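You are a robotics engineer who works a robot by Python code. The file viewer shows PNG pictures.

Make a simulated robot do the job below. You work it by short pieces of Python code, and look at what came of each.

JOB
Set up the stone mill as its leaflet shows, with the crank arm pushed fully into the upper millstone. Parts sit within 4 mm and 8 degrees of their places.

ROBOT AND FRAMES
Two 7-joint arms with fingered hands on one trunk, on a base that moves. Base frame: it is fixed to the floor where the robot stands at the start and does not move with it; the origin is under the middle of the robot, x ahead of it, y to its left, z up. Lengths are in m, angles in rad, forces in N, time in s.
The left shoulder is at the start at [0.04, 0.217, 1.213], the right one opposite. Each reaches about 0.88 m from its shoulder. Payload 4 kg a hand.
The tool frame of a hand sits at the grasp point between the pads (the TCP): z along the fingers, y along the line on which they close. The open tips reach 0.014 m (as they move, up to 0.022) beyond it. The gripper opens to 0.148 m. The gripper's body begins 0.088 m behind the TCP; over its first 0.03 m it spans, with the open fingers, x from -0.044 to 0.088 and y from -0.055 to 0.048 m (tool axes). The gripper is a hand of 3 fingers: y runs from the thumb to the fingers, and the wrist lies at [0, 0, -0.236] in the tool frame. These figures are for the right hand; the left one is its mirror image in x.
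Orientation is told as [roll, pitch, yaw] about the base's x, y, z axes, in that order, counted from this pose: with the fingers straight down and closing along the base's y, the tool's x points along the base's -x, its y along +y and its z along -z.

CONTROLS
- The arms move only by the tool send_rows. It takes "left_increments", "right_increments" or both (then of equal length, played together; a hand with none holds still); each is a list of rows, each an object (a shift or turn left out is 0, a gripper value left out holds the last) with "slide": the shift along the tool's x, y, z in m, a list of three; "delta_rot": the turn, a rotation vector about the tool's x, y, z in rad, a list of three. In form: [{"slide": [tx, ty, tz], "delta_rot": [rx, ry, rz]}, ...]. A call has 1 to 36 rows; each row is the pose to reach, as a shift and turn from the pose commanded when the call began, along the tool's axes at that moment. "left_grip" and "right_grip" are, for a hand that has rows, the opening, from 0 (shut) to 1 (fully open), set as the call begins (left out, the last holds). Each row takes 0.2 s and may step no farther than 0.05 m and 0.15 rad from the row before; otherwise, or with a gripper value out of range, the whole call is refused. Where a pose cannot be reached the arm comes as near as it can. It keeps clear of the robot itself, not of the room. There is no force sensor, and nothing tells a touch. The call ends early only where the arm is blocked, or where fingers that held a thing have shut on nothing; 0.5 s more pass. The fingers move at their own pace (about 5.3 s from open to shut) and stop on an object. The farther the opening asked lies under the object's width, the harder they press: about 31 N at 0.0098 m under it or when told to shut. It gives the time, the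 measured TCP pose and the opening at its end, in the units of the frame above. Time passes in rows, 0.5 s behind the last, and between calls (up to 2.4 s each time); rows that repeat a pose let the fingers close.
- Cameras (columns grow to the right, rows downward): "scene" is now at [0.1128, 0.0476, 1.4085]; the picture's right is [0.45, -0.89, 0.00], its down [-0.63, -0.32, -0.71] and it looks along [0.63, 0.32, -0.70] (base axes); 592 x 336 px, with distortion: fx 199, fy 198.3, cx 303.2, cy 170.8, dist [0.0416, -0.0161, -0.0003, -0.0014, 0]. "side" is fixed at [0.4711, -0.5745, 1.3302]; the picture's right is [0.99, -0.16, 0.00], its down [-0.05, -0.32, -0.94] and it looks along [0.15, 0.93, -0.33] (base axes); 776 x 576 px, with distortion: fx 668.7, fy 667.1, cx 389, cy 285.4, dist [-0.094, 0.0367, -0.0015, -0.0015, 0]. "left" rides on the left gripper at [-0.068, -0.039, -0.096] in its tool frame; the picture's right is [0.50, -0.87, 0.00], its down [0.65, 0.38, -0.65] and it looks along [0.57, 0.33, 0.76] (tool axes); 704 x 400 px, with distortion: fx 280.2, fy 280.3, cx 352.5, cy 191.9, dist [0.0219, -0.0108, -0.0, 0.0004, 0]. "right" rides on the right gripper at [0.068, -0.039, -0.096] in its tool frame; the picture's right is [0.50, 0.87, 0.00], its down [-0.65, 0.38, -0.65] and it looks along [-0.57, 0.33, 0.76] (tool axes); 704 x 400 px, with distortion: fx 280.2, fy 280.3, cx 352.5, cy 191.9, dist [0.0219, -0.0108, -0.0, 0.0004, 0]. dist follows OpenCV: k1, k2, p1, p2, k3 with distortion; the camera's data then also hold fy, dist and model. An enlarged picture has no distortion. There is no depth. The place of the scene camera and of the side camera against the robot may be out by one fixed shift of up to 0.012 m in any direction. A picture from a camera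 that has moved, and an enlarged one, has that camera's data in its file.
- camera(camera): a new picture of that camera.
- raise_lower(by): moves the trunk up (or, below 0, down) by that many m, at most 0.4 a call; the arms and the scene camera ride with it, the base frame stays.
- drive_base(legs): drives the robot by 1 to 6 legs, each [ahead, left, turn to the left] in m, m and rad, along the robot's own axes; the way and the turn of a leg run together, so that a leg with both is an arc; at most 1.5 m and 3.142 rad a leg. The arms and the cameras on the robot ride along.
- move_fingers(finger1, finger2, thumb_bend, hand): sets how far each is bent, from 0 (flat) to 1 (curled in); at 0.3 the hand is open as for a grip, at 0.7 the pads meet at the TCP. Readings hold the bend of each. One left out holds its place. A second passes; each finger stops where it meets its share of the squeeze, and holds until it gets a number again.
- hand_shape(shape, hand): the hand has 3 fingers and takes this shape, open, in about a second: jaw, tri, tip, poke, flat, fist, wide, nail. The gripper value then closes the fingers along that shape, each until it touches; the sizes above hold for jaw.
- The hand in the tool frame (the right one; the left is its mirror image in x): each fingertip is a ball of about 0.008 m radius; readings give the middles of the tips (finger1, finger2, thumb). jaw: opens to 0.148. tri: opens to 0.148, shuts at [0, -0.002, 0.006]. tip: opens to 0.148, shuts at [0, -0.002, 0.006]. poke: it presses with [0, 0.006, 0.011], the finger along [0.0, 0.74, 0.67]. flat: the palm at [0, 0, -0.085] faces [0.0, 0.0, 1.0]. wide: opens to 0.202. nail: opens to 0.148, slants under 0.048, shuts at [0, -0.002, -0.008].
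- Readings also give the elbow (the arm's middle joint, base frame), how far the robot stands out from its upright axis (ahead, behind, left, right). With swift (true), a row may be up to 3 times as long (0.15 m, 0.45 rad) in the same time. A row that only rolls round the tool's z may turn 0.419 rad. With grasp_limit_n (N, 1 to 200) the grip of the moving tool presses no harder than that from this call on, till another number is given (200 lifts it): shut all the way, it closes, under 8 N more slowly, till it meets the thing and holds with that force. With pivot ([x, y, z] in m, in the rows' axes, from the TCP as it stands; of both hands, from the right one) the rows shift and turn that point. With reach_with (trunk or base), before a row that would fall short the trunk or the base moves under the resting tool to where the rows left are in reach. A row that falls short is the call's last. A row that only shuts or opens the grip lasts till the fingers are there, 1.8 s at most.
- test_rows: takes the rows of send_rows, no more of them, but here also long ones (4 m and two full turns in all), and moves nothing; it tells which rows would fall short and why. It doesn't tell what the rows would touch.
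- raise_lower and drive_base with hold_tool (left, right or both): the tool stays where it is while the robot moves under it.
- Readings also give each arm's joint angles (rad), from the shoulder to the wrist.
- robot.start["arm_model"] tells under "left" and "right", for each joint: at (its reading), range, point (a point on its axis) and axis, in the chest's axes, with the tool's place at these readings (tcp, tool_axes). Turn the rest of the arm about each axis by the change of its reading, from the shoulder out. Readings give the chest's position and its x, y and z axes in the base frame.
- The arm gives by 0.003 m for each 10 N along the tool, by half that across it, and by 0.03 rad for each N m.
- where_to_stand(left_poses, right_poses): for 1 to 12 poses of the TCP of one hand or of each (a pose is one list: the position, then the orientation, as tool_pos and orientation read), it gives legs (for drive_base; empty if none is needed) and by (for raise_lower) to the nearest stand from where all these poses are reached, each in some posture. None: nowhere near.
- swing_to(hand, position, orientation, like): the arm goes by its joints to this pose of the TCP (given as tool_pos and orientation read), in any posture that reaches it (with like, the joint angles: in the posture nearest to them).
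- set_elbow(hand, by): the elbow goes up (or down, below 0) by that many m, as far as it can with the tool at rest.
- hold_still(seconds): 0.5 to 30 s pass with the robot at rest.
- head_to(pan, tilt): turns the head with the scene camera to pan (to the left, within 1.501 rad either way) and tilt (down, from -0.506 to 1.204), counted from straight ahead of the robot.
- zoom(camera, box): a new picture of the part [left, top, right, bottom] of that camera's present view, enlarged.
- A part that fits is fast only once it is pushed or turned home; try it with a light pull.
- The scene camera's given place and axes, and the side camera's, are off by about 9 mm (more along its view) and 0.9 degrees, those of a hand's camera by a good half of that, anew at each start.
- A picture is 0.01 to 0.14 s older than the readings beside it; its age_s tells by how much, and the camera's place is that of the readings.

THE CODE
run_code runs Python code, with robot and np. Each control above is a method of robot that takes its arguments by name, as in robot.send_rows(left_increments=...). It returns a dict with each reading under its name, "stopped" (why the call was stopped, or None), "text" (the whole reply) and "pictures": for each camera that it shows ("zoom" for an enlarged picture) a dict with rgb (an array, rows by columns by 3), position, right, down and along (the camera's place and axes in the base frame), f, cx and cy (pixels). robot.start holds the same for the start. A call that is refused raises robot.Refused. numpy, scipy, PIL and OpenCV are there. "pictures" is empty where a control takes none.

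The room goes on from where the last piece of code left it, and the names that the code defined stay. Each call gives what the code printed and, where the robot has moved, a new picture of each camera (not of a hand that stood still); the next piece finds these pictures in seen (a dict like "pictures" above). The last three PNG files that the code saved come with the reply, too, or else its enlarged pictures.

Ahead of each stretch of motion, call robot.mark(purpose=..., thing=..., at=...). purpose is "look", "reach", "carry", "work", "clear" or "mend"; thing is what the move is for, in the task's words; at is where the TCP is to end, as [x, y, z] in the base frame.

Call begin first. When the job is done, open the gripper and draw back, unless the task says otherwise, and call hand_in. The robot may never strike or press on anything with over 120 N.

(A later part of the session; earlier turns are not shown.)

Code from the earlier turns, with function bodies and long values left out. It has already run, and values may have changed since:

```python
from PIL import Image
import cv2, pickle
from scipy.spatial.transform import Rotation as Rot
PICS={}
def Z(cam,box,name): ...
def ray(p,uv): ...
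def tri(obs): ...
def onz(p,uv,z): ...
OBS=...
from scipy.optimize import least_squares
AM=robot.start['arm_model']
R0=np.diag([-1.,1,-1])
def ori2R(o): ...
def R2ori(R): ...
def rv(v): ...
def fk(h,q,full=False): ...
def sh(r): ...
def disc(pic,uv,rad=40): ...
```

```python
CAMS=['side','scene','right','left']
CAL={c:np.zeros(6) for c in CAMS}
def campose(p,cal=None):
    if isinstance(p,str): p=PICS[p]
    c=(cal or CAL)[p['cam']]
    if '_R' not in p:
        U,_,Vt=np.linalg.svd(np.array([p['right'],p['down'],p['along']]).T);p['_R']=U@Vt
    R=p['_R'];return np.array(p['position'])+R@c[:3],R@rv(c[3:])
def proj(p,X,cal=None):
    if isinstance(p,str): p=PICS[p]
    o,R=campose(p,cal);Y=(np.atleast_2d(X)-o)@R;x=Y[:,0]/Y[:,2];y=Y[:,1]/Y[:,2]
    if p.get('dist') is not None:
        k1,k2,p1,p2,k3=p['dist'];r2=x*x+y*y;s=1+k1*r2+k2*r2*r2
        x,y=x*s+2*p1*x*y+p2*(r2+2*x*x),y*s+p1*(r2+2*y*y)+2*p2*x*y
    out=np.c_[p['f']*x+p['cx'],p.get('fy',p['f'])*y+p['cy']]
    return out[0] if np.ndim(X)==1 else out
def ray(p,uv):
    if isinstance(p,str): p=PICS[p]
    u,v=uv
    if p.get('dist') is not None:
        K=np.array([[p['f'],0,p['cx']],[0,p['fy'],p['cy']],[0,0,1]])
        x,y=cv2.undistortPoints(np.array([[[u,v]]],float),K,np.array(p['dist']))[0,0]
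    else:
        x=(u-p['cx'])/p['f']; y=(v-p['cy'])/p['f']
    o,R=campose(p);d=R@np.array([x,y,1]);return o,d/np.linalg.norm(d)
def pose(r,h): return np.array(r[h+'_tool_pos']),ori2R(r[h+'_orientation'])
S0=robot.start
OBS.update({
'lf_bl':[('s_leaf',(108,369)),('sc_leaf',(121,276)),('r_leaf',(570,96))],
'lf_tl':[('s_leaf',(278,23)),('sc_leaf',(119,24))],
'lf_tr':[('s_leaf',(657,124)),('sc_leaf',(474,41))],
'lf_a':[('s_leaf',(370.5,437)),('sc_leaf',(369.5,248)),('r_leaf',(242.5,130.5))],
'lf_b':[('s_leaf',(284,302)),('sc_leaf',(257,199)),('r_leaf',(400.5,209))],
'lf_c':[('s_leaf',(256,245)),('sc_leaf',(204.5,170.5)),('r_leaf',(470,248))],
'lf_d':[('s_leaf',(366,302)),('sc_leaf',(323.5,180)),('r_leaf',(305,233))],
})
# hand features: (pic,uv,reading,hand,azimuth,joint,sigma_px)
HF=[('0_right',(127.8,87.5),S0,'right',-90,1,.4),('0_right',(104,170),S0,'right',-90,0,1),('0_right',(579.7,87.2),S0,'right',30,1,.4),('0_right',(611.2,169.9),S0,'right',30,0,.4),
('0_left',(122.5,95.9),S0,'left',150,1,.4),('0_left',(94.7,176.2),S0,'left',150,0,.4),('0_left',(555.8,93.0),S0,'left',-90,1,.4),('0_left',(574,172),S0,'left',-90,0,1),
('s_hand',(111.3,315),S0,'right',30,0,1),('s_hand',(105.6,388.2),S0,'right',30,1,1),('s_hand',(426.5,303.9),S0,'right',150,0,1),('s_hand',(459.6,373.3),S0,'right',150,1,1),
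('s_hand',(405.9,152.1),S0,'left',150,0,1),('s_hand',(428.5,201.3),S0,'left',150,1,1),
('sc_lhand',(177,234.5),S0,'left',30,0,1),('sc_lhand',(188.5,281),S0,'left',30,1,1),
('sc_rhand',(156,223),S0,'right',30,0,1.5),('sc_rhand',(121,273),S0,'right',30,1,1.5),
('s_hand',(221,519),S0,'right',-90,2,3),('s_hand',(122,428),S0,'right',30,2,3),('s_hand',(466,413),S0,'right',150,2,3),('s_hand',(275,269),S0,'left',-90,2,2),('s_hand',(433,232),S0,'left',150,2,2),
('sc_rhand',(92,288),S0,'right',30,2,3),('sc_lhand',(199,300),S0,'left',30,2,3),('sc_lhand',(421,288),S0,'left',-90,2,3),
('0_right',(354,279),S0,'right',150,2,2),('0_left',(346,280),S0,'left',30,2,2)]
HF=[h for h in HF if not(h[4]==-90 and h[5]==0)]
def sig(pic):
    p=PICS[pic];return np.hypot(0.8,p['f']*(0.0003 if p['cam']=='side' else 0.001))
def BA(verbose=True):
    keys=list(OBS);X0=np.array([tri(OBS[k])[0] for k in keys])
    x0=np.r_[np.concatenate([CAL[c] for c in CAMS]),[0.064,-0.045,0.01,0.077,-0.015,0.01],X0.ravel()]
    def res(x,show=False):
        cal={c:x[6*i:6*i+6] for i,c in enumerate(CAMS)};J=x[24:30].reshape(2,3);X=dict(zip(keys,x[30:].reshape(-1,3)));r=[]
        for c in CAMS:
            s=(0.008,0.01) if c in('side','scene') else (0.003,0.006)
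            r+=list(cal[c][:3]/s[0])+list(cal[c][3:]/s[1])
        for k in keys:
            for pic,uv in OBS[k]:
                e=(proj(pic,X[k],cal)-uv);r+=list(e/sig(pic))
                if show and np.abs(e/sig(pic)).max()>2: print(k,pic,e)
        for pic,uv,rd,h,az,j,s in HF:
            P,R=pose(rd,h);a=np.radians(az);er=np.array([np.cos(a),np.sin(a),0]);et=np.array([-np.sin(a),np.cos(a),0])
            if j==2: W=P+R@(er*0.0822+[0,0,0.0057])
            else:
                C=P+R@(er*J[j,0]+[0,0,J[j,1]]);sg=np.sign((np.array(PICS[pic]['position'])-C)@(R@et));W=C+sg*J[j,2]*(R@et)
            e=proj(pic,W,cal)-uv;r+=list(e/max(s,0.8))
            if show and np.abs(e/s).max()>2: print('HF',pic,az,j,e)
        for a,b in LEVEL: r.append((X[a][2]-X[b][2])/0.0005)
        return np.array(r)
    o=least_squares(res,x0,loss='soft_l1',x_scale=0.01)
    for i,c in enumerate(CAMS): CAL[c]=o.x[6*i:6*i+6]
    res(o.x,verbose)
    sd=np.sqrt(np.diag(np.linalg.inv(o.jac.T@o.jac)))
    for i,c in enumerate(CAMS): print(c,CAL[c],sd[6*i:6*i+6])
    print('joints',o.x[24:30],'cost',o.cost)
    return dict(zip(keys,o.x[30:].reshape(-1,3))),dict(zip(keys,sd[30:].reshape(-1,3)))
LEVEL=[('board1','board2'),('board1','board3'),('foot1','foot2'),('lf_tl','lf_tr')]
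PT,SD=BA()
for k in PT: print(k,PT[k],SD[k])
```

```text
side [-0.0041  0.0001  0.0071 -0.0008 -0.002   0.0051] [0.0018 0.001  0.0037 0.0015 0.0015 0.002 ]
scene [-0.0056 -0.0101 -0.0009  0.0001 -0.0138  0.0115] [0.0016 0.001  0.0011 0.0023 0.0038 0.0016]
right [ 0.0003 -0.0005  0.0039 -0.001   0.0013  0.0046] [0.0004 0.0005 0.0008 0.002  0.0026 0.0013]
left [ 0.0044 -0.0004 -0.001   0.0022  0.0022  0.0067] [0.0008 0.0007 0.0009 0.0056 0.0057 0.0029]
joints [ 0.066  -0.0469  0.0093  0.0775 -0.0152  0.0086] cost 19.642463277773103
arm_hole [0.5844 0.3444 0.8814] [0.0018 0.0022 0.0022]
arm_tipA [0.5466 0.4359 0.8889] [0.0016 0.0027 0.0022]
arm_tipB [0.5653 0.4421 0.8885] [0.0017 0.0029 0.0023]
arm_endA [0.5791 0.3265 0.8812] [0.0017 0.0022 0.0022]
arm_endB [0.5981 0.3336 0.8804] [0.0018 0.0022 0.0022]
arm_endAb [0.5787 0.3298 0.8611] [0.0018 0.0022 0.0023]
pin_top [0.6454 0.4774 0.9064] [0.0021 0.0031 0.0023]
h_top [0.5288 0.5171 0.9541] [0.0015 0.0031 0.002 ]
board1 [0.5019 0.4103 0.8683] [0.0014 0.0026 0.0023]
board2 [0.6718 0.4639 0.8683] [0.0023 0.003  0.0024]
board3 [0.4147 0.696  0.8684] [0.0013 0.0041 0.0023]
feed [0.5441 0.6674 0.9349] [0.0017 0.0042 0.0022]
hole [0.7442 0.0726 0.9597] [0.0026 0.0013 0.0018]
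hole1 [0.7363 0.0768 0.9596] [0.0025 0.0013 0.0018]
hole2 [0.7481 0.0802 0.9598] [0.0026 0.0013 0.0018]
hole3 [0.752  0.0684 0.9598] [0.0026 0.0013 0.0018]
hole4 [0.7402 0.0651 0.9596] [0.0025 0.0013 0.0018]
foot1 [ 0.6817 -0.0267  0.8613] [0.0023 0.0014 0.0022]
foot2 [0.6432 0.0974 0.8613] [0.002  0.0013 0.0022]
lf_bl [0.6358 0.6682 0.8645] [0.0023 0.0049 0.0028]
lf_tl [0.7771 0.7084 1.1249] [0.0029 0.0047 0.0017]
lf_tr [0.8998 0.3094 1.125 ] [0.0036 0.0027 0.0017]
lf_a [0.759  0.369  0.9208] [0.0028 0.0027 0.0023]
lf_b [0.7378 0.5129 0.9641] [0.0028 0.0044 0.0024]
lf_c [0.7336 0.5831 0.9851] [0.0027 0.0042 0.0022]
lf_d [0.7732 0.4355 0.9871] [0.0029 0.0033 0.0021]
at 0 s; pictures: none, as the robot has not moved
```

```python
def crop(pic,box,s,name=None,pts=None,lines=None,grid=True,gain=1.0):
    p=PICS[pic] if isinstance(pic,str) else pic
    l,t,r,b=box;im=p['rgb'][t:b,l:r]
    if gain!=1: im=(255*(im/255.)**(1/gain)).astype(np.uint8)
    im=cv2.resize(im,None,fx=s,fy=s,interpolation=cv2.INTER_CUBIC).copy()
    T=lambda uv:((np.atleast_2d(uv)-[l,t]+0.5)*s-0.5)
    if grid:
        st=10 if s>=4 else (20 if s>=2 else 50)
        for u in range(-(-l//st)*st,r,st):
            x=int(T([u,0])[0,0]);cv2.line(im,(x,0),(x,6),(255,255,0),1);cv2.putText(im,str(u),(x-10,17),0,0.35,(255,255,0),1)
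        for v in range(-(-t//st)*st,b,st):
            y=int(T([0,v])[0,1]);cv2.line(im,(0,y),(6,y),(255,255,0),1);cv2.putText(im,str(v),(8,y+4),0,0.35,(255,255,0),1)
    cols=[(0,255,0),(0,255,255),(255,0,255),(255,128,0)]
    for i,grp in enumerate(lines or []):
        for L in grp: cv2.polylines(im,[np.round(T(proj(p,np.array(L)))*16).astype(np.int32)],False,cols[i%4],1,cv2.LINE_AA,4)
    for X in (pts if pts is not None else []):
        cv2.drawMarker(im,tuple(int(round(a)) for a in T(proj(p,np.array(X)))[0]),(0,255,255),cv2.MARKER_CROSS,9,1)
    if name: Image.fromarray(im).save(name+'.png')
    return im
crop('s_arm',(480,130,590,285),5,'a',gain=1.4)
th=np.arctan2(*(PT['lf_tl']-PT['lf_tr'])[1::-1])-np.pi/2
print(np.degrees(th),np.degrees(np.arctan2(*(PT['foot2']-PT['foot1'])[1::-1]))-90,np.degrees(np.arctan2(*(PT['board2']-PT['board1'])[1::-1])))
TH=np.radians(17.2);U=np.array([np.cos(TH),np.sin(TH),0]);V=np.array([-np.sin(TH),np.cos(TH),0]);ZZ=np.array([0,0,1.])
uv_=lambda X:np.array([X@U,X@V,X[2]])
for k in PT: print(k,uv_(PT[k]))
print('edge',[uv_(onz('sc_col',uv,0.845)) for uv in [(5,70),(300,115),(588,163)]])
print('cab bottom',[[uv_(onz('sc_col',uv,z)) for uv in [(62,190),(392,254),(588,277)]] for z in (0.0,0.1)])
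print('door gap',uv_(tri([('s_col',(465,452)),('sc_col',(165,126))])[0]),uv_(tri([('s_col',(443,393)),('sc_col',(165,126))])[0]),tri([('s_col',(443,393)),('sc_col',(165,126))])[1])
print('handle',uv_(tri([('s_col',(427,463)),('sc_col',(198,149))])[0]),tri([('s_col',(427,463)),('sc_col',(198,149))])[1])
print('wall',uv_(onz('0_side',(200,286),0.86)),uv_(onz('0_side',(776,418),0.86)))
```

```text
17.092201929142252 17.228508183756773 17.496435429372102
arm_hole [0.6601 0.1562 0.8814]
arm_tipA [0.651  0.2548 0.8889]
arm_tipB [0.6708 0.2551 0.8885]
arm_endA [0.6498 0.1407 0.8812]
arm_endB [0.67   0.1418 0.8804]
arm_endAb [0.6503 0.1439 0.8611]
pin_top [0.7577 0.2652 0.9064]
h_top [0.658  0.3376 0.9541]
board1 [0.6008 0.2436 0.8683]
board2 [0.7789 0.2445 0.8683]
board3 [0.602  0.5423 0.8684]
feed [0.7171 0.4767 0.9349]
hole [ 0.7324 -0.1507  0.9597]
hole1 [ 0.7261 -0.1444  0.9596]
hole2 [ 0.7383 -0.1446  0.9598]
hole3 [ 0.7386 -0.1571  0.9598]
hole4 [ 0.7264 -0.1567  0.9596]
foot1 [ 0.6433 -0.2271  0.8613]
foot2 [ 0.6432 -0.0972  0.8613]
lf_bl [0.805  0.4503 0.8645]
lf_tl [0.9518 0.4469 1.1249]
lf_tr [0.951  0.0295 1.125 ]
lf_a [0.8342 0.1281 0.9208]
lf_b [0.8564 0.2718 0.9641]
lf_c [0.8732 0.3401 0.9851]
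lf_d [0.8674 0.1874 0.9871]
edge [array([0.4158, 0.4822, 0.845 ]), array([ 0.4167, -0.007 ,  0.845 ]), array([ 0.4116, -0.398 ,  0.845 ])]
cab bottom [[array([0.4558, 0.7087, 0.    ]), array([ 0.4567, -0.3432,  0.    ]), array([ 0.4937, -0.8824,  0.    ])], [array([0.4326, 0.66  , 0.1   ]), array([ 0.4334, -0.3177,  0.1   ]), array([ 0.4679, -0.8188,  0.1   ])]]
door gap [0.4633 0.2601 0.5978] [0.4384 0.2386 0.6777] [1.2, 1.2]
handle [0.4087 0.1668 0.6674] [0.3, 0.3]
wall [0.5142 0.7039 0.86  ] [ 1.1    -0.2209  0.86  ]
at 0 s; pictures: a.png
```

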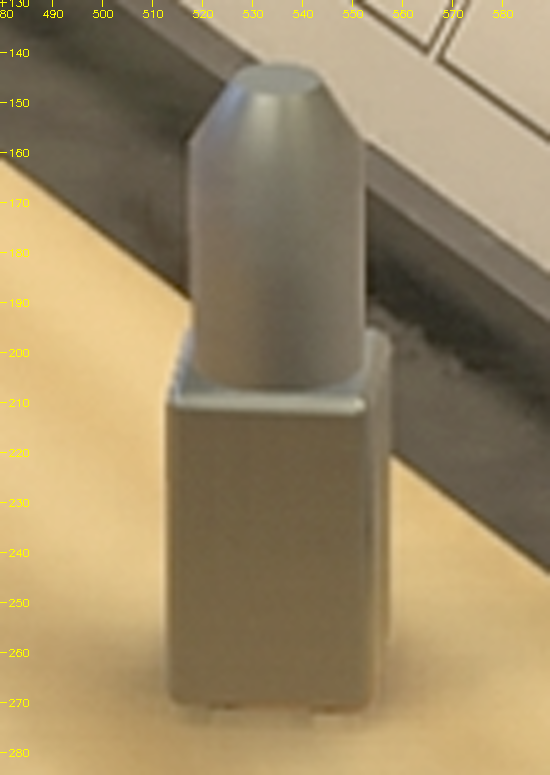

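```python
W=lambda u,v,z:U*u+V*v+ZZ*z
Rz=lambda a:rv([0,0,a])
def down(alpha): return Rz(np.radians(alpha+30))@R0   # left hand, camera at azimuth alpha
def lg(R): return Rot.from_matrix(R).as_rotvec()
def ik(h,P,R,chest,Rc,q0):
    Pl=Rc.T@(P-chest);Rl=Rc.T@R;rg=np.array(AM[h]['range']);q0=np.clip(q0,rg[:,0]+1e-3,rg[:,1]-1e-3)
    def f(q):
        p,r=fk(h,q);return np.r_[(p-Pl)*10,lg(r@Rl.T),(q-q0)*0.003]
    o=least_squares(f,q0,bounds=(rg[:,0],rg[:,1]));p,r,pts=fk(h,o.x,True)
    return o.x,np.linalg.norm(p-Pl),Rc@pts[3]+chest
def horiz(az,tilt,roll=0):
    a=np.radians(az);t=np.radians(tilt);z=np.array([np.cos(a)*np.cos(t),np.sin(a)*np.cos(t),-np.sin(t)])
    y=np.array([-np.sin(a),np.cos(a),0]);x=np.cross(y,z);return np.array([x,y,z]).T@Rz(np.radians(roll))
B=W(0.115,-0.085,1.2113);hd=np.radians(-23);print(B)
seq=[('pin',W(.7577,.2652,.904),down(115)),('pin in',W(.7324,-.1507,.977),down(150)),('stone',W(.693,.464,.915),down(90)),('stone on',W(.7324,-.1507,1.03),down(157)),
('arm',W(.66,.175,.885),down(77)),('arm pre',W(.7324,-.31,1.0),down(77)),('arm in',W(.7324,-.25,1.0),down(77)),('arm2',W(.66,.175,.885),down(167)),('arm2',W(.66,.175,.885),down(257)),('arm2 pre',W(.7324,-.31,1.0),down(257))]
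q=np.array(S0['left_joint angles']);q[6]=0
for n,P,R in seq:
    q,e,el=ik('left',P,R,B,Rz(hd),q);print(n,q,round(e,4),uv_(el))
q[6]=-1
for n,P,R in [('h',W(.658,.3376,.917),horiz(50,10)),('h mid',W(.68,.0,1.05),horiz(30,0,-90)),('h in',W(.7324,-.268,1.02),horiz(10,-10,180))]:
    q,e,el=ik('left',P,R,B,Rz(hd),q);print(n,q,round(e,4),uv_(el),R[:,0])
def circ(C,r,R=np.eye(3),n=72):
    t=np.linspace(0,2*np.pi,n+1);return C+np.c_[r*np.cos(t),r*np.sin(t),0*t]@R.T
def boxl(C,R,hx,hy,z0,z1):
    c=np.array([[hx,hy],[-hx,hy],[-hx,-hy],[hx,-hy],[hx,hy]]);a=C+np.c_[c,np.full(5,z0)]@R.T;b=C+np.c_[c,np.full(5,z1)]@R.T
    return [a,b]+[np.array([a[i],b[i]]) for i in range(4)]
SC=np.array([0.5235,0.649,0.])
L=[[circ(SC+ZZ*0.8805,0.0595),circ(SC+ZZ*0.939,0.0595)]]
a=crop('s_stone',(100,50,600,430),1.5,None,lines=L);b=crop('sc_parts',(40,30,290,220),3,None,lines=L)
Image.fromarray(np.hstack([a,b])).save('a.png')
```

```text
[ 0.135  -0.0472  1.2113]
pin [ 0.0974  1.8145 -0.7533  1.4421 -1.4994  1.1578  0.6914] 0.0 [0.5244 0.3201 1.2833]
pin in [ 1.3294  0.9174 -1.197   1.5953 -2.4796  2.1863  1.8419] 0.0 [0.6406 0.1091 1.166 ]
stone [ 1.5527  1.9349 -1.8107  1.0848 -1.9251  1.6132 -0.4209] 0.0 [0.4295 0.3904 1.2076]
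stone on [ 1.6014  0.9349 -1.4512  1.5813 -2.2797  2.1257  2.0118] 0.0 [0.6432 0.1109 1.2247]
arm [ 1.3755  1.7842 -1.7413  1.9874 -2.0993  1.4543  0.4978] 0.0 [0.4785 0.3641 1.2174]
arm pre [ 1.6686  0.4899 -1.7051  1.1028 -2.0405  1.8576  0.7132] 0.0 [ 0.631  -0.0497  1.2426]
arm in [ 1.6822  0.67   -1.7043  1.3327 -2.0558  1.8547  0.7646] 0.0 [0.6441 0.015  1.2437]
arm2 [ 1.7028  1.8065 -1.9887  1.9874 -2.1832  1.5764  2.0085] 0.0 [0.4714 0.3679 1.1932]
arm2 [ 2.6592  2.1088 -2.4645  1.9873 -2.8585  2.3783  3.002 ] 0.0 [0.4456 0.3399 1.0506]
arm2 pre [ 1.5984  0.0357 -1.8182  0.0349 -2.1553  2.2956  3.0006] 0.01 [ 0.5504 -0.1932  1.2163]
h [ 0.4345  0.5782 -2.5656  0.0349 -2.8623  2.3291  0.3224] 0.073 [0.4859 0.1265 0.9171] [-0.1116 -0.133  -0.9848]
h mid [ 1.3425  0.1536 -2.5656  0.0349 -2.8623  2.7806  0.5698] 0.1456 [ 0.5732 -0.1392  1.1068] [ 0.5   -0.866 -0.   ]
h in [ 1.8311  0.0078 -2.5656  1.592  -2.8623  2.2711  3.002 ] 0.0134 [ 0.5469 -0.187   1.2833] [-0.171  -0.0302  0.9848]
at 0 s; pictures: a.png
```

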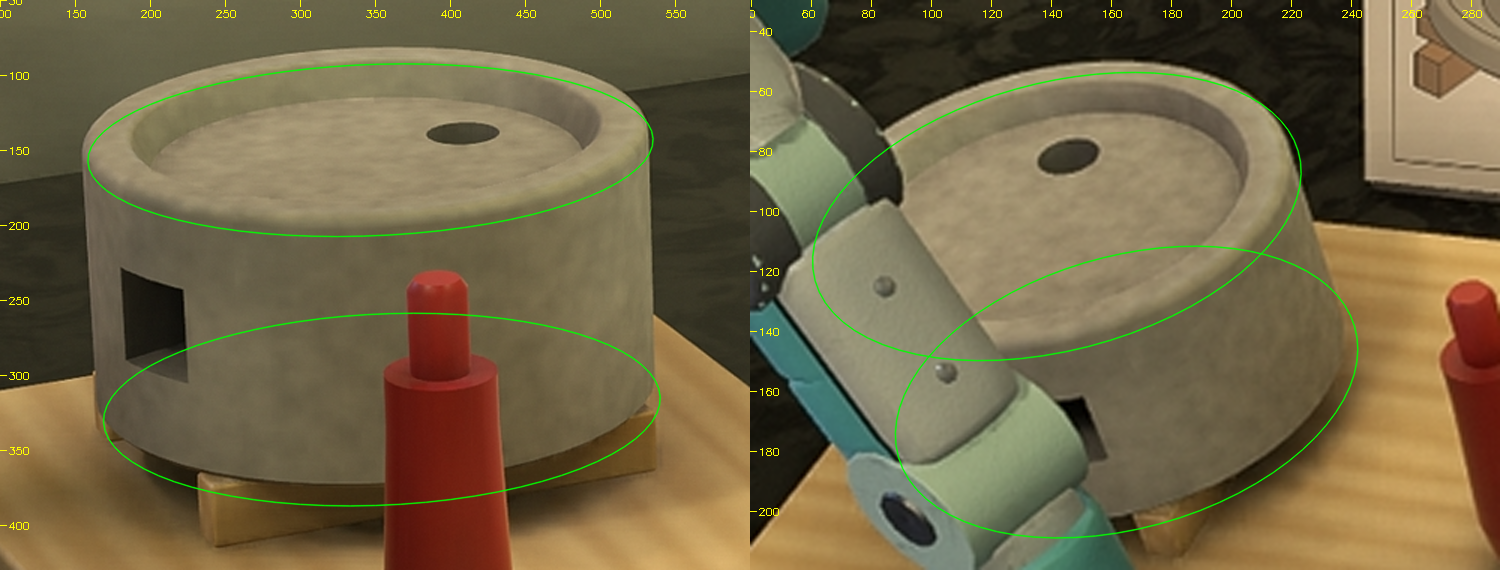

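```python
def jac(h,q):
    m=AM[h];R=np.eye(3);t=np.zeros(3);pts=[];ax=[]
    for i in range(7):
        p=np.array(m['point'][i]);a=np.array(m['axis'][i]);a=a/np.linalg.norm(a)
        pts.append(R@p+t);ax.append(R@a)
        Ri=rv(a*(q[i]-m['at'][i]));t=R@(p-Ri@p)+t;R=R@Ri
    P=R@np.array(m['tcp'])+t;RR=R@np.array(m['tool_axes']).T
    J=np.array([np.r_[np.cross(a,P-p),a] for a,p in zip(ax,pts)]).T
    return P,RR,J,pts
def track(h,q,P,R,chest,Rc,n=60,k=0.03):
    q=np.array(q,float);rg=np.array(AM[h]['range']);mid=rg.mean(1);hw=(rg[:,1]-rg[:,0])/2
    Pl=Rc.T@(P-chest);Rl=Rc.T@R;p0,r0,_,_=jac(h,q);w=lg(Rl@r0.T)
    for s in np.r_[np.linspace(0,1,n),np.ones(8)]:
        p,r,J,pts=jac(h,q);e=np.r_[p0+s*(Pl-p0)-p,lg(rv(w*s)@r0@r.T)]
        Ji=J.T@np.linalg.inv(J@J.T+1e-5*np.eye(6));g=-((q-mid)/hw)**5
        q=np.clip(q+Ji@e+(np.eye(7)-Ji@J)@g*k*5,rg[:,0],rg[:,1])
    p,r,J,pts=jac(h,q)
    return q,np.linalg.norm(p-Pl),Rc@pts[3]+chest
for sgn in (1,-1):
    q=np.array([1.0,1.0,-1.0,1.33,-2.0,1.85,0.76]);q,_,_=ik('left',W(.7324,-.25,1.0),down(77),B,Rz(hd),q)
    for n,P,R in [('arm in',W(.7324,-.25,1.0),down(77)),('h',W(.658,.3376,.917),horiz(50,10)),('h mid',W(.68,.0,1.05),horiz(30,0,90*sgn)),('h in',W(.7324,-.268,1.02),horiz(5,-10,180))]:
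        q,e,el=track('left',q,P,R,B,Rz(hd));print(n,q,round(e,4),uv_(el))
```

```text
arm in [ 1.7466  0.66   -1.8252  1.3326 -1.9436  1.7643  0.7976] 0.0 [0.6421 0.0133 1.2599]
h [-1.1519  2.0058  2.5656  2.5133  2.8623 -2.8623  3.002 ] 0.5977 [0.6001 0.2101 1.3053]
h mid [-1.1519  2.5656 -0.1126  2.5133  1.6665 -2.4891  3.002 ] 0.1271 [0.6327 0.0221 1.3104]
h in [-1.1519  2.5656  0.2476  2.1987  2.1978 -2.5837  3.002 ] 0.3449 [0.6308 0.012  1.3134]
arm in [ 1.7466  0.66   -1.8252  1.3326 -1.9436  1.7643  0.7976] 0.0 [0.6421 0.0133 1.2599]
h [-1.1519  2.0058  2.5656  2.5133  2.8623 -2.8623  3.002 ] 0.5977 [0.6001 0.2101 1.3053]
h mid [ 0.2425 -0.4014  0.7307  2.5133 -0.0713 -0.7612  2.9211] 0.0587 [ 0.2818 -0.1071  0.8841]
h in [ 0.4665 -0.4014  0.7748  2.0645  0.9189 -0.413   3.002 ] 0.1986 [ 0.3355 -0.1514  0.9149]
at 0 s; pictures: none, as the robot has not moved
```

```python
def ikn(h,P,R,chest,Rc,q,it=60):
    q=np.array(q,float);rg=np.array(AM[h]['range']);Pl=Rc.T@(P-chest);Rl=Rc.T@R
    for i in range(it):
        p,r,J,pts=jac(h,q);e=np.r_[Pl-p,lg(Rl@r.T)]
        if np.linalg.norm(e)<1e-4: return q,Rc@pts[3]+chest
        d=J.T@np.linalg.solve(J@J.T+1e-4*np.eye(6),e);d*=min(1,0.4/np.abs(d).max())
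        q=np.clip(q+d,rg[:,0],rg[:,1])
    return None,None
rng=np.random.default_rng(0)
def sols(P,R,B,Rc,n=60,h='left'):
    rg=np.array(AM[h]['range']);out=[]
    for i in range(n):
        q,el=ikn(h,P,R,B,Rc,rng.uniform(rg[:,0],rg[:,1])*0.8)
        if q is not None: out.append((q,el))
    out.sort(key=lambda a:(np.sign(a[0][5]),a[1][2]));return out
for n,P,R in [('h',W(.658,.3376,.917),horiz(20,10)),('h in',W(.7324,-.268,1.02),horiz(-15,-10,180))]:
    print(n)
    for q,el in sols(P,R,B,Rz(hd))[::2]: print(np.round(q,2),np.round(uv_(el),2))
```

```text
h
[ 0.03  0.06  1.82  2.02  1.55 -1.49  1.04] [0.32 0.09 0.85]
[ 0.21  0.12  1.98  2.02  1.59 -1.77  1.04] [0.38 0.07 0.86]
[ 0.31  0.17  2.06  2.02  1.62 -1.93  1.05] [0.41 0.06 0.87]
[-0.37  0.03  1.46  2.02  1.43 -0.91  1.09] [0.21 0.17 0.87]
[ 0.73  0.49  2.41  2.02  1.91 -2.86  1.26] [0.55 0.08 0.97]
[ 0.73  0.49  2.41  2.02  1.91 -2.86  1.26] [0.55 0.08 0.97]
[-0.95  0.26  0.95  2.02  0.14 -0.18  2.38] [0.15 0.32 1.  ]
[-1.01  0.3   0.9   2.02 -0.42 -0.2   3.  ] [0.15 0.34 1.02]
[ 1.7   2.43 -2.55  2.02 -0.96 -0.9  -2.03] [0.25 0.42 1.15]
[ 1.86  1.39  2.45  2.02  0.28 -2.55 -0.5 ] [0.55 0.3  1.2 ]
[ 0.06  0.07  1.85  2.02 -2.49  1.54 -3.  ] [0.33 0.09 0.85]
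[ 0.27  0.15  2.03  2.02 -2.72  1.87  3.  ] [0.4  0.06 0.87]
[ 0.37  0.2   2.12  2.02 -2.86  2.04  2.84] [0.43 0.06 0.88]
[ 0.37  0.2   2.12  2.02 -2.86  2.04  2.84] [0.43 0.06 0.88]
[-0.86  0.2   1.03  2.02 -2.47  0.24 -1.56] [0.15 0.3  0.97]
[-0.92  0.24  0.98  2.02 -2.86  0.19 -1.1 ] [0.15 0.31 0.99]
[-1.05  0.33  0.87  2.02  2.41  0.23 -0.02] [0.16 0.34 1.03]
[2.18 1.44 2.2  2.02 1.42 2.42 0.63] [0.54 0.31 1.21]
[-0.21  1.68 -1.61  2.02  1.45  2.27  0.66] [0.52 0.33 1.22]
h in
[ 0.12  0.01  0.03  2.02 -0.15 -0.48 -1.21] [0.34 0.01 0.85]
[ 0.12  0.11 -0.07  2.02 -0.35 -0.53 -0.91] [0.36 0.04 0.86]
[ 0.15  0.3  -0.24  2.02 -0.55 -0.69 -0.48] [0.41 0.08 0.87]
[ 0.18  0.38 -0.34  2.02 -0.59 -0.79 -0.31] [0.43 0.1  0.88]
[ 0.2   0.44 -0.4   2.02 -0.6  -0.85 -0.21] [0.45 0.11 0.89]
[ 0.27  0.56 -0.56  2.02 -0.6  -1.   -0.01] [0.48 0.12 0.91]
[ 0.34  0.63 -0.68  2.02 -0.58 -1.11  0.12] [0.51 0.13 0.93]
[ 0.45  0.72 -0.87  2.02 -0.53 -1.26  0.29] [0.54 0.13 0.96]
[ 0.54  0.77 -1.01  2.02 -0.49 -1.37  0.4 ] [0.56 0.13 0.98]
[ 0.65  0.81 -1.17  2.02 -0.44 -1.47  0.52] [0.57 0.13 1.01]
[ 0.96  0.85 -1.6   2.02 -0.27 -1.73  0.81] [0.61 0.11 1.06]
[ 1.61  0.57 -2.57  2.02  0.44 -2.38  1.75] [ 0.64 -0.01  1.2 ]
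[0.12 0.02 0.02 2.02 2.73 0.48 1.71] [0.34 0.01 0.85]
[ 0.17 -0.27  0.3   2.02 -2.86  0.51  0.79] [ 0.29 -0.07  0.87]
[ 0.21 -0.38  0.43  2.02 -2.68  0.6   0.47] [ 0.28 -0.1   0.88]
at 0 s; pictures: none, as the robot has not moved
```

```python
d=B[:2]-np.array([0.0014,0.0006]);v=(Rz(-hd/2)[:2,:2]@d)/np.sinc(hd/2/np.pi);print(v)
robot.mark(purpose='reach',thing='pivot pin of the stone mill',at=[0.6454,0.4774,0.904])
r=robot.drive_base(legs=[[float(v[0]),float(v[1]),float(hd)]]);print(r['text']);LAST=r
```

```text
[ 0.1414 -0.0203]
time: 2.4
left_tool_pos: [0.5158, 0.1942, 1.1912]
left_orientation: [-0.004, 0.001, -0.406]
left_width: 0.1482
left_shape: jaw
left_bend: [0.3, 0.3, 0.3]
left_fingertips: [[-0.0705, 0.0413, 0.0057], [0.0711, 0.0408, 0.0056], [0.0, -0.0823, 0.0058]]
left_joint angles: [0.188, 2.023, 0.339, 2.248, -1.576, 2.049, -1.51]
left_elbow: [0.3808, 0.4349, 1.3831]
right_tool_pos: [0.4301, -0.1476, 1.1619]
right_orientation: [-0.002, 0.002, -0.406]
right_width: 0.1482
right_shape: jaw
right_bend: [0.3, 0.3, 0.3]
right_fingertips: [[0.0711, 0.0408, 0.0058], [-0.0712, 0.0411, 0.0054], [0.0, -0.0824, 0.0055]]
right_joint angles: [2.026, 0.175, -1.401, 1.998, -1.696, 1.95, 2.806]
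right_elbow: [0.3697, -0.4224, 1.3779]
trunk travel left (down, up): [-0.383, 0.122]
robot x, y, heading: [0.1354, -0.0456, -0.409]
stands out: [0.444, 0.276, 0.624, 0.313]
chest position: [0.1376, -0.0469, 1.2118]
chest axes: [[0.9184, -0.3957, -0.0025], [0.3957, 0.9184, -0.0021], [0.0032, 0.0009, 1.0]]
head pan, tilt: [0.471, 0.778]
at 2 s; pictures: scene, right, left, side
```

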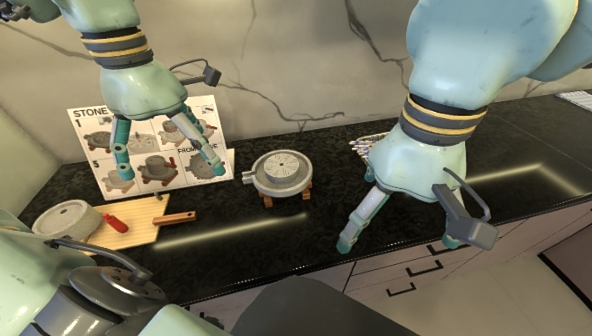

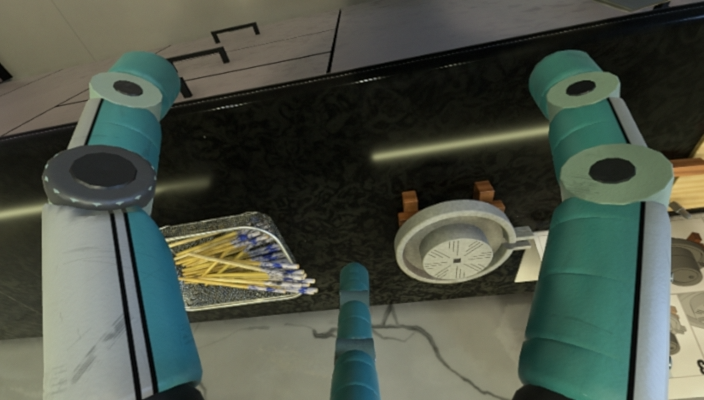

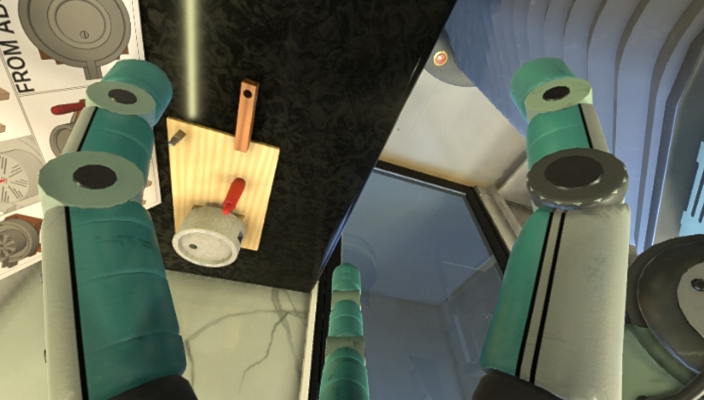

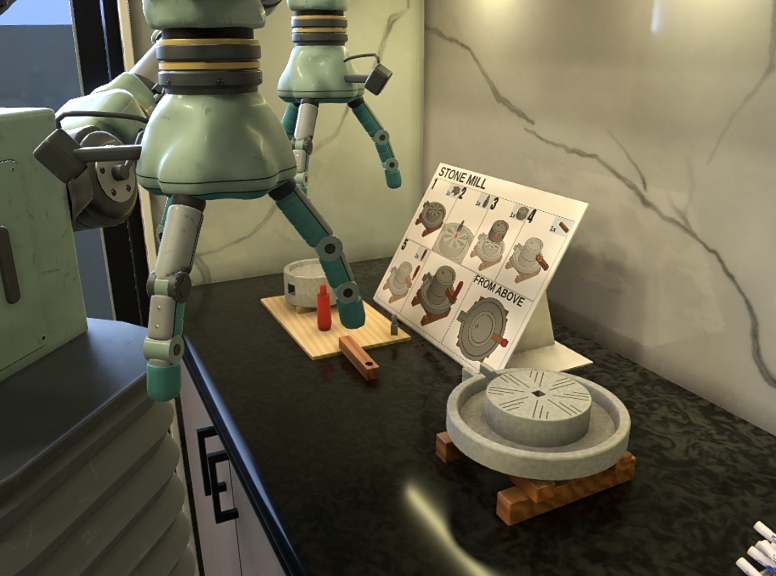

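```python
S1=r
for k in seen: PICS['1_'+k]=dict(seen[k],cam=k)
Z('side',[130,60,420,410],'s1_hand')
Z('left',[140,70,300,170],'l1_a')
Z('left',[140,170,300,275],'l1_b')
Z('scene',[232,145,331,210],'sc1_mill')
```

```text
s1_hand (577, 776, 3) 1079.3 575.7 371.9
l1_a (397, 704, 3) 1115.7 875.7 483.0
l1_b (397, 704, 3) 1061.3 850.3 82.7
sc1_mill (335, 592, 3) 1023.2 406.3 132.7
at 2 s; pictures: l1_a.png, l1_b.png, sc1_mill.png
```

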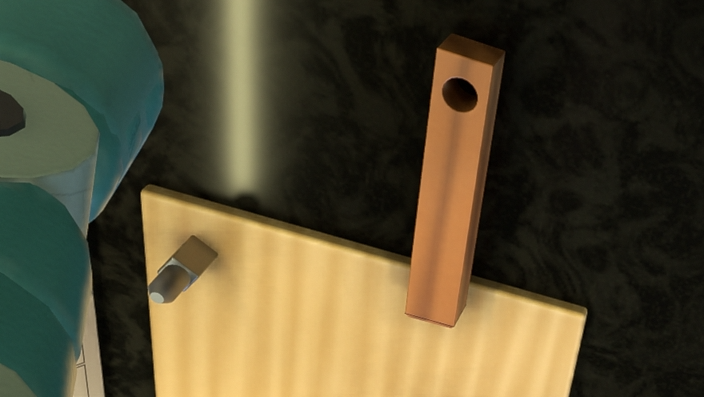

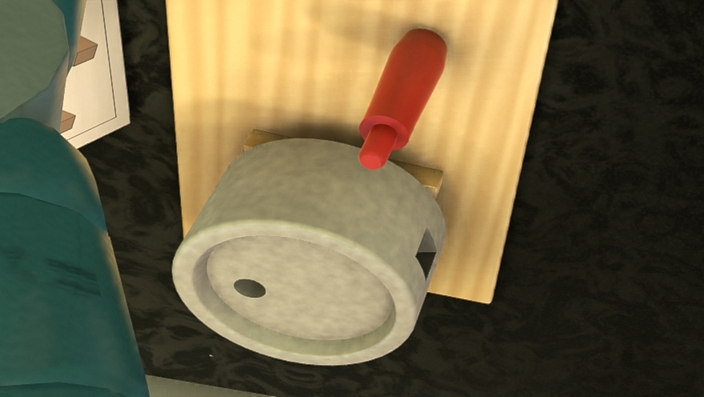

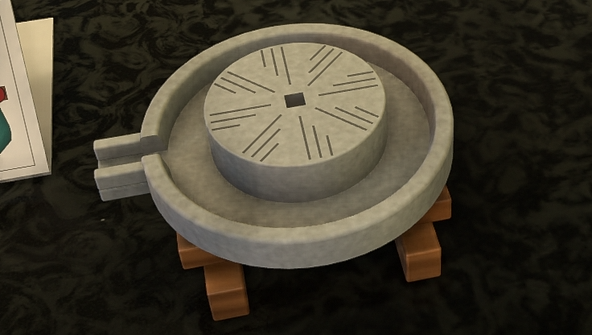

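```python
Z('side',[130,60,420,410],'s1_hand')
Z('right',[385,175,545,290],'r1_mill')
Z('scene',[90,185,205,255],'sc1_parts')
```

```text
s1_hand (577, 776, 3) 1079.3 575.7 371.9
r1_mill (397, 704, 3) 969.3 -34.2 58.5
sc1_parts (335, 592, 3) 961.3 1028.7 -67.4
at 2 s; pictures: s1_hand.png, r1_mill.png, sc1_parts.png
```

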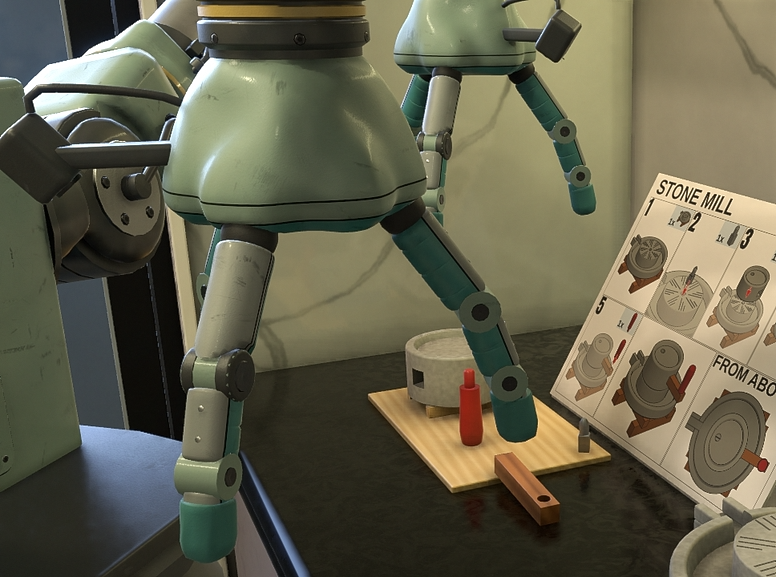

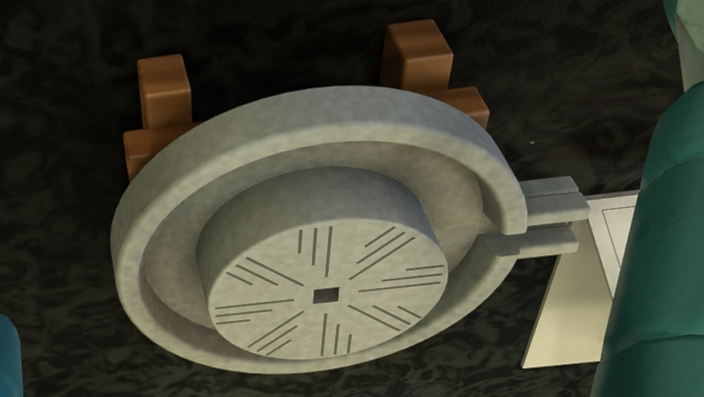

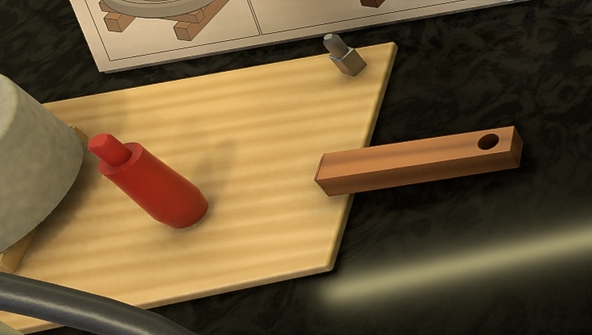

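```python
for n,rd in [('0',S0),('1',S1)]:
    for h in ['left','right']:
        p=PICS[n+'_'+h];P,R=pose(rd,h);print(h,R.T@(p['position']-P),R.T@p['along'],R.T@p['right'])
def add(pic,**kw):
    for k,uv in kw.items():
        OBS.setdefault(k,[]);OBS[k]=[o for o in OBS[k] if o[0]!=pic]+[(pic,uv)]
        if k in PT: print(pic,k,np.round(np.array(uv)-proj(pic,PT[k]),1))
add('s_arm',pin_top=(535,145.3))
add('l1_a',arm_hole=(459.5,95),arm_tipA=(454,326),arm_tipB=(406,314),arm_endA=(493,64),arm_endB=(437,48),arm_endAb=(505,51),pin_top=(156.5,297.5),board1=(586,311),board2=(141,189))
add('l1_b',h_top=(371.5,161),feed=(250,288),board3=(491,303),lf_bl=(130,123))
add('sc1_parts',arm_hole=(488,141.5),arm_tipA=(315,180),arm_tipB=(323,154),arm_endA=(511,151),arm_endB=(514,126),pin_top=(327.5,37),h_top=(99,143),board1=(330,266),board2=(395,42),lf_bl=(100,72))
add('sc1_mill',hole=(295,100),hole1=(287,108),hole2=(284,94),hole3=(302,92),hole4=(306,105.5))
add('r1_mill',hole=(326,295.5),hole1=(339.5,288),hole2=(338,302),hole3=(313,303),hole4=(314,289))
dd=[disc('s1_hand',uv,12) for uv in [(479,312),(510,384),(564,131),(580,177),(231,477)]];print(dd)
HF+=[('s1_hand',(479,312),S1,'right',150,0,1),('s1_hand',(510,384),S1,'right',150,1,1),('s1_hand',dd[2][:2],S1,'left',150,0,1),('s1_hand',dd[3][:2],S1,'left',150,1,1),('s1_hand',(231,477),S1,'right',-90,1,1.5)]
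def pkey(p):
    if isinstance(p,str): p=PICS[p]
    return (p['cam'],)+tuple(np.round(p['position'],4))
NUI={}
def campose(p,cal=None):
    if isinstance(p,str): p=PICS[p]
    cal=cal or CAL;c=cal[p['cam']]
    if '_R' not in p:
        Uu,_,Vt=np.linalg.svd(np.array([p['right'],p['down'],p['along']]).T);p['_R']=Uu@Vt
    if '_k' not in p: p['_k']=pkey(p)
    c=c+cal.get(p['_k'],0)
    R=p['_R'];return np.array(p['position'])+R@c[:3],R@rv(c[3:])
def BA(verbose=True,sp=0.0004,sr=0.0015):
    keys=[k for k in OBS if len(OBS[k])>1];X0=np.array([tri(OBS[k])[0] for k in keys])
    nk=sorted({pkey(p) for k in keys for p,_ in OBS[k] if PICS[p]['cam']!='side'})
    x0=np.r_[np.concatenate([CAL[c] for c in CAMS]),[0.066,-0.047,0.009,0.0775,-0.015,0.009],X0.ravel(),np.zeros(6*len(nk))];n1=30+X0.size
    def res(x,show=False):
        cal={c:x[6*i:6*i+6] for i,c in enumerate(CAMS)};J=x[24:30].reshape(2,3);X=dict(zip(keys,x[30:n1].reshape(-1,3)));r=[]
        for i,k in enumerate(nk):
            cal[k]=x[n1+6*i:n1+6*i+6];r+=list(cal[k][:3]/sp)+list(cal[k][3:]/sr)
        for c in CAMS:
            s=(0.008,0.01) if c in('side','scene') else (0.003,0.006)
            r+=list(cal[c][:3]/s[0])+list(cal[c][3:]/s[1])
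        for k in keys:
            for pic,uv in OBS[k]:
                e=(proj(pic,X[k],cal)-uv);s=sig(pic)*(2 if k[:4] in('boar','foot') else 1);r+=list(e/s)
                if show and np.abs(e/s).max()>2: print(k,pic,e)
        for pic,uv,rd,h,az,j,s in HF:
            P,R=pose(rd,h);a=np.radians(az);er=np.array([np.cos(a),np.sin(a),0]);et=np.array([-np.sin(a),np.cos(a),0])
            if j==2: Wp=P+R@(er*0.0822+[0,0,0.0057])
            else:
                C=P+R@(er*J[j,0]+[0,0,J[j,1]]);sg=np.sign((np.array(PICS[pic]['position'])-C)@(R@et));Wp=C+sg*J[j,2]*(R@et)
            own=PICS[pic]['cam']==h
            e=proj(pic,Wp,{h:cal[h]} if own else cal)-uv;s=max(s,0.6) if own else np.hypot(s,1.2);r+=list(e/s)
            if show and np.abs(e/s).max()>2: print('HF',pic,az,j,e)
        for a,b in LEVEL: r.append((X[a][2]-X[b][2])/0.0005)
        return np.array(r)
    o=least_squares(res,x0,loss='soft_l1',x_scale=0.01,max_nfev=12)
    for i,c in enumerate(CAMS): CAL[c]=o.x[6*i:6*i+6]
    for i,k in enumerate(nk): CAL[k]=o.x[n1+6*i:n1+6*i+6];print(k[0],CAL[k])
    res(o.x,verbose)
    sd=np.sqrt(np.diag(np.linalg.inv(o.jac.T@o.jac)))
    for i,c in enumerate(CAMS): print(c,CAL[c],sd[6*i:6*i+6])
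    print('joints',o.x[24:30],'cost',o.cost)
    return dict(zip(keys,o.x[30:n1].reshape(-1,3))),dict(zip(keys,sd[30:n1].reshape(-1,3)))
import time;t=time.time()
PT,SD=BA();print(time.time()-t)
for k in PT: print(k,PT[k],SD[k])
```

```text
left [-0.0676 -0.0375 -0.0954] [0.5676 0.3255 0.7562] [ 0.4991 -0.8665 -0.0016]
right [ 0.067  -0.0395 -0.0969] [-0.5663  0.3261  0.7569] [0.5017 0.8651 0.0026]
left [-0.0692 -0.0398 -0.0975] [0.5665 0.3263 0.7567] [ 0.499  -0.8667  0.0002]
right [ 0.0674 -0.0412 -0.0975] [-0.5662  0.3267  0.7568] [ 0.4986  0.8669 -0.0012]
s_arm pin_top [-0.   1.2]
l1_a arm_hole [-4.6 -1.8]
l1_a arm_tipA [-2.4 -2.5]
l1_a arm_tipB [-2.  -1.6]
l1_a arm_endA [-4.8 -2.1]
l1_a arm_endB [-3.9 -1.6]
l1_a arm_endAb [-3.3 -3.2]
l1_a pin_top [-6.1 -1.4]
l1_a board1 [-3.6 -3.1]
l1_a board2 [-6.6 -3.4]
l1_b h_top [-3.9 -1.3]
l1_b feed [-4.2 -0.9]
l1_b board3 [-2.5 -1. ]
l1_b lf_bl [-4.1  0.3]
sc1_parts arm_hole [ 2.3 -4.7]
sc1_parts arm_tipA [ 3.6 -4.7]
sc1_parts arm_tipB [ 3.1 -4.4]
sc1_parts arm_endA [ 2.4 -3.7]
sc1_parts arm_endB [ 2.3 -4. ]
sc1_parts pin_top [ 2.  -3.5]
sc1_parts h_top [ 4.2 -2.1]
sc1_parts board1 [ 3.8 -4.2]
sc1_parts board2 [ 3.4 -4. ]
sc1_parts lf_bl [ 3.3 -4.7]
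sc1_mill hole [ 2.3 -3.5]
sc1_mill hole1 [ 2.4 -3.7]
sc1_mill hole2 [ 1.8 -5. ]
sc1_mill hole3 [ 1.2 -3.5]
sc1_mill hole4 [ 2.8 -2.7]
r1_mill hole [0.2 3.4]
r1_mill hole1 [0.2 4.8]
r1_mill hole2 [0.6 4.3]
r1_mill hole3 [0.5 2.3]
r1_mill hole4 [-0.3  2.7]
[(np.float64(479.8), np.float64(311.9), 238), (np.float64(509.1), np.float64(383.3), 178), (np.float64(564.4), np.float64(131.2), 77), (np.float64(580.3), np.float64(175.9), 55), (np.float64(229.9), np.float64(476.6), 178)]
left [-0.      0.0001  0.0001 -0.0001  0.0002 -0.0001]
right [-0.      0.0001 -0.0001 -0.0009 -0.0002  0.0002]
right [ 0.     -0.0001  0.      0.0006  0.0001 -0.0003]
scene [ 0.     -0.0001  0.0001  0.0011  0.0008  0.0004]
scene [-0.0001  0.0001 -0.0001 -0.0012 -0.001  -0.0003]
side [-0.0042 -0.0009  0.0075 -0.0018 -0.0018  0.0035] [0.0009 0.001  0.0017 0.0013 0.0013 0.0015]
scene [-0.0064 -0.0101 -0.0011 -0.001  -0.0133  0.0101] [0.0013 0.0011 0.001  0.0025 0.0031 0.0017]
right [ 0.0004 -0.0003  0.0038 -0.      0.0004  0.0033] [0.0003 0.0005 0.0006 0.0021 0.0022 0.0013]
left [ 0.004  -0.0004 -0.0011  0.0016  0.0053  0.0079] [0.0004 0.0006 0.0006 0.0025 0.0031 0.0018]
joints [ 0.0662 -0.0467  0.009   0.0778 -0.0147  0.0081] cost 27.858666654745022
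5.182852029800415
arm_hole [0.5848 0.3443 0.8815] [0.001  0.0013 0.0014]
arm_tipA [0.5467 0.4351 0.8891] [0.001  0.0017 0.0014]
arm_tipB [0.5654 0.4414 0.8887] [0.001  0.0018 0.0015]
arm_endA [0.5795 0.3265 0.8812] [0.001  0.0013 0.0013]
arm_endB [0.5984 0.3333 0.8805] [0.001  0.0013 0.0014]
arm_endAb [0.5789 0.3291 0.8614] [0.001  0.0014 0.0014]
pin_top [0.646  0.4779 0.9058] [0.0012 0.002  0.0016]
h_top [0.529  0.5172 0.9536] [0.0009 0.002  0.0014]
board1 [0.5022 0.4099 0.8681] [0.001  0.0019 0.0016]
board2 [0.6724 0.4636 0.8682] [0.0015 0.0022 0.0016]
board3 [0.4149 0.6955 0.8681] [0.0012 0.0033 0.0017]
feed [0.5444 0.6676 0.9344] [0.0012 0.0032 0.0016]
hole [0.7443 0.0724 0.9605] [0.0012 0.001  0.0012]
hole1 [0.7364 0.0765 0.9605] [0.0012 0.001  0.0012]
hole2 [0.7483 0.0801 0.9606] [0.0012 0.001  0.0012]
hole3 [0.7522 0.0684 0.9603] [0.0012 0.001  0.0012]
hole4 [0.7402 0.0647 0.9603] [0.0012 0.001  0.0012]
foot1 [ 0.682  -0.0269  0.862 ] [0.0013 0.0014 0.0016]
foot2 [0.6435 0.097  0.862 ] [0.0013 0.0016 0.0016]
lf_bl [0.636  0.6679 0.8645] [0.0016 0.0035 0.0021]
lf_tl [0.7767 0.7077 1.1251] [0.0019 0.0036 0.0015]
lf_tr [0.8997 0.3096 1.1253] [0.002  0.0022 0.0014]
lf_a [0.7592 0.3688 0.9212] [0.0016 0.002  0.0016]
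lf_b [0.7378 0.5125 0.9642] [0.0018 0.0036 0.0019]
lf_c [0.7336 0.5828 0.985 ] [0.0017 0.0032 0.0017]
lf_d [0.7732 0.4354 0.9873] [0.0017 0.0026 0.0016]
at 2 s; pictures: none, as the robot has not moved
```

```python
CT={'left':np.array([-0.068,-0.0392,-0.0962]),'right':np.array([0.068,-0.0392,-0.0962])}
def _cr(s):
    al=np.array([0.5664*s,0.3268,0.7566]);ri=np.array([0.5,-0.866*s,0]);al/=np.linalg.norm(al);ri-=al*(al@ri);ri/=np.linalg.norm(ri);return np.array([ri,np.cross(al,ri),al]).T
CR={'left':_cr(1),'right':_cr(-1)}
def toolfromcam(p,h='left'):
    if isinstance(p,str): p=PICS[p]
    Uu,_,Vt=np.linalg.svd(np.array([p['right'],p['down'],p['along']]).T);R=Uu@Vt@CR[h].T
    return np.array(p['position'])-R@CT[h],R
def toolfk(r,h='left'):
    Rc=np.array(r['chest axes']).T;p,R=fk(h,r[h+'_joint angles']);return Rc@p+r['chest position'],Rc@R
CMD={}
for h in ['left','right']:
    a=toolfromcam('1_'+h,h);b=pose(S1,h);c=toolfk(S1,h)
    for x in (a,b,c): print(h,x[0],R2ori(x[1]))
    CMD[h]=((a[0]+b[0])/2,Rz(-0.405)@R0)
def path(start,wps,v=0.04,w=0.13,nmin=2,blend=0.03):
    P=[start[0]]+[np.array(x[0],float) for x in wps];Rs=[start[1]]+[x[1] for x in wps]
    ps=[];qs=[]
    for i in range(len(P)-1):
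        wv=lg(Rs[i+1]@Rs[i].T);c=max(np.linalg.norm(P[i+1]-P[i])/v,np.linalg.norm(wv)/w,1e-3);m=max(2,int(c*40))
        for s in np.arange(m)/m: ps.append(P[i]+s*(P[i+1]-P[i]));qs.append(Rot.from_matrix(rv(wv*s)@Rs[i]).as_quat())
    ps.append(P[-1]);qs.append(Rot.from_matrix(Rs[-1]).as_quat())
    for i in range(1,len(qs)):
        if qs[i]@qs[i-1]<0: qs[i]=-qs[i]
    A=np.c_[np.array(ps),np.array(qs)];N=len(A);k=min(int(blend/v*40),N-1)
    if len(wps)>1 and k>0:
        Ap=np.vstack([2*A[0]-A[k:0:-1],A,2*A[-1]-A[-2:-k-2:-1]]);A=np.array([np.convolve(Ap[:,j],np.ones(2*k+1)/(2*k+1),'valid') for j in range(7)]).T
    c=N/40;n=max(nmin,int(np.ceil(c+1.6)))
    sp=np.minimum(1,np.minimum(np.arange(n)+1,n-np.arange(n))/2.5);s=np.cumsum(sp)/sp.sum()*(N-1)
    out=np.array([np.interp(s,np.arange(N),A[:,j]) for j in range(7)]).T
    return [(o[:3],Rot.from_quat(o[3:]).as_matrix()) for o in out]
def rows(h,poses):
    P,R=CMD[h];return [{'slide':[float(a) for a in R.T@(p-P)],'delta_rot':[float(a) for a in lg(R.T@r)]} for p,r in poses]
def brief(r,h='left'):
    print('t',r['time'],'stopped',r['stopped']);print('cmd ',CMD[h][0],R2ori(CMD[h][1]));print('read',np.array(r[h+'_tool_pos']),np.array(r[h+'_orientation']))
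    p=r['pictures'].get(h) if r.get('pictures') else None
    if p is None: p=robot.camera(camera=h)['pictures'][h]
    a=toolfromcam(p,h);print('cam ',a[0],R2ori(a[1]));a=toolfk(r,h);print('fk  ',a[0],R2ori(a[1]))
    print('w',r[h+'_width'],r[h+'_bend'],r[h+'_fingertips']);print('q',r[h+'_joint angles'],'elbow',r[h+'_elbow'],'chest',r['chest position'])
def send(left=None,right=None,test=False,**kw):
    global LAST
    a={}
    if left is not None and right is not None:
        n=max(len(left),len(right));left=left+[left[-1]]*(n-len(left));right=right+[right[-1]]*(n-len(right))
    if left is not None: a['left_increments']=rows('left',left)
    if right is not None: a['right_increments']=rows('right',right)
    if test:
        r=robot.test_rows(**a);print(len(left or right),'rows:',r['text']);return r
    r=robot.send_rows(**a,**kw);LAST=r
    if left is not None: CMD['left']=left[-1]
    if right is not None: CMD['right']=right[-1]
    if r['stopped']: print(r['text'])
    brief(r,'left' if left is not None else 'right');return r
PIN=PT['pin_top'].copy()
pl=path(CMD['left'],[(np.r_[PIN[:2],0.95],down(115))],w=0.14)
Bb=np.array([0.1354,-0.0456,0]);RP=Bb+Rz(-0.406)@np.array([0.27,-0.24,1.162])
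pr=path(CMD['right'],[(RP,CMD['right'][1])],v=0.025)
send(pl,pr,test=True)
```

```text
left [0.5166 0.1931 1.1925] [-0.0038  0.0007 -0.4048]
left [0.5158 0.1942 1.1912] [-0.004  0.001 -0.406]
left [0.5135 0.1925 1.1939] [-0.0012 -0.0031 -0.4055]
right [ 0.4299 -0.1496  1.1632] [-0.001   0.0029 -0.4075]
right [ 0.4301 -0.1476  1.1619] [-0.002  0.002 -0.406]
right [ 0.4258 -0.1498  1.1643] [-0.0003 -0.0003 -0.4085]
23 rows: every row is in reach
left fingertips at the last pose, as now bent (base frame): [[0.564, 0.483, 0.945], [0.68, 0.402, 0.945], [0.693, 0.543, 0.945]]
right fingertips at the last pose, as now bent (base frame): [[0.238, -0.308, 1.157], [0.368, -0.364, 1.157], [0.254, -0.449, 1.157]]
at 2 s; pictures: scene, side
```

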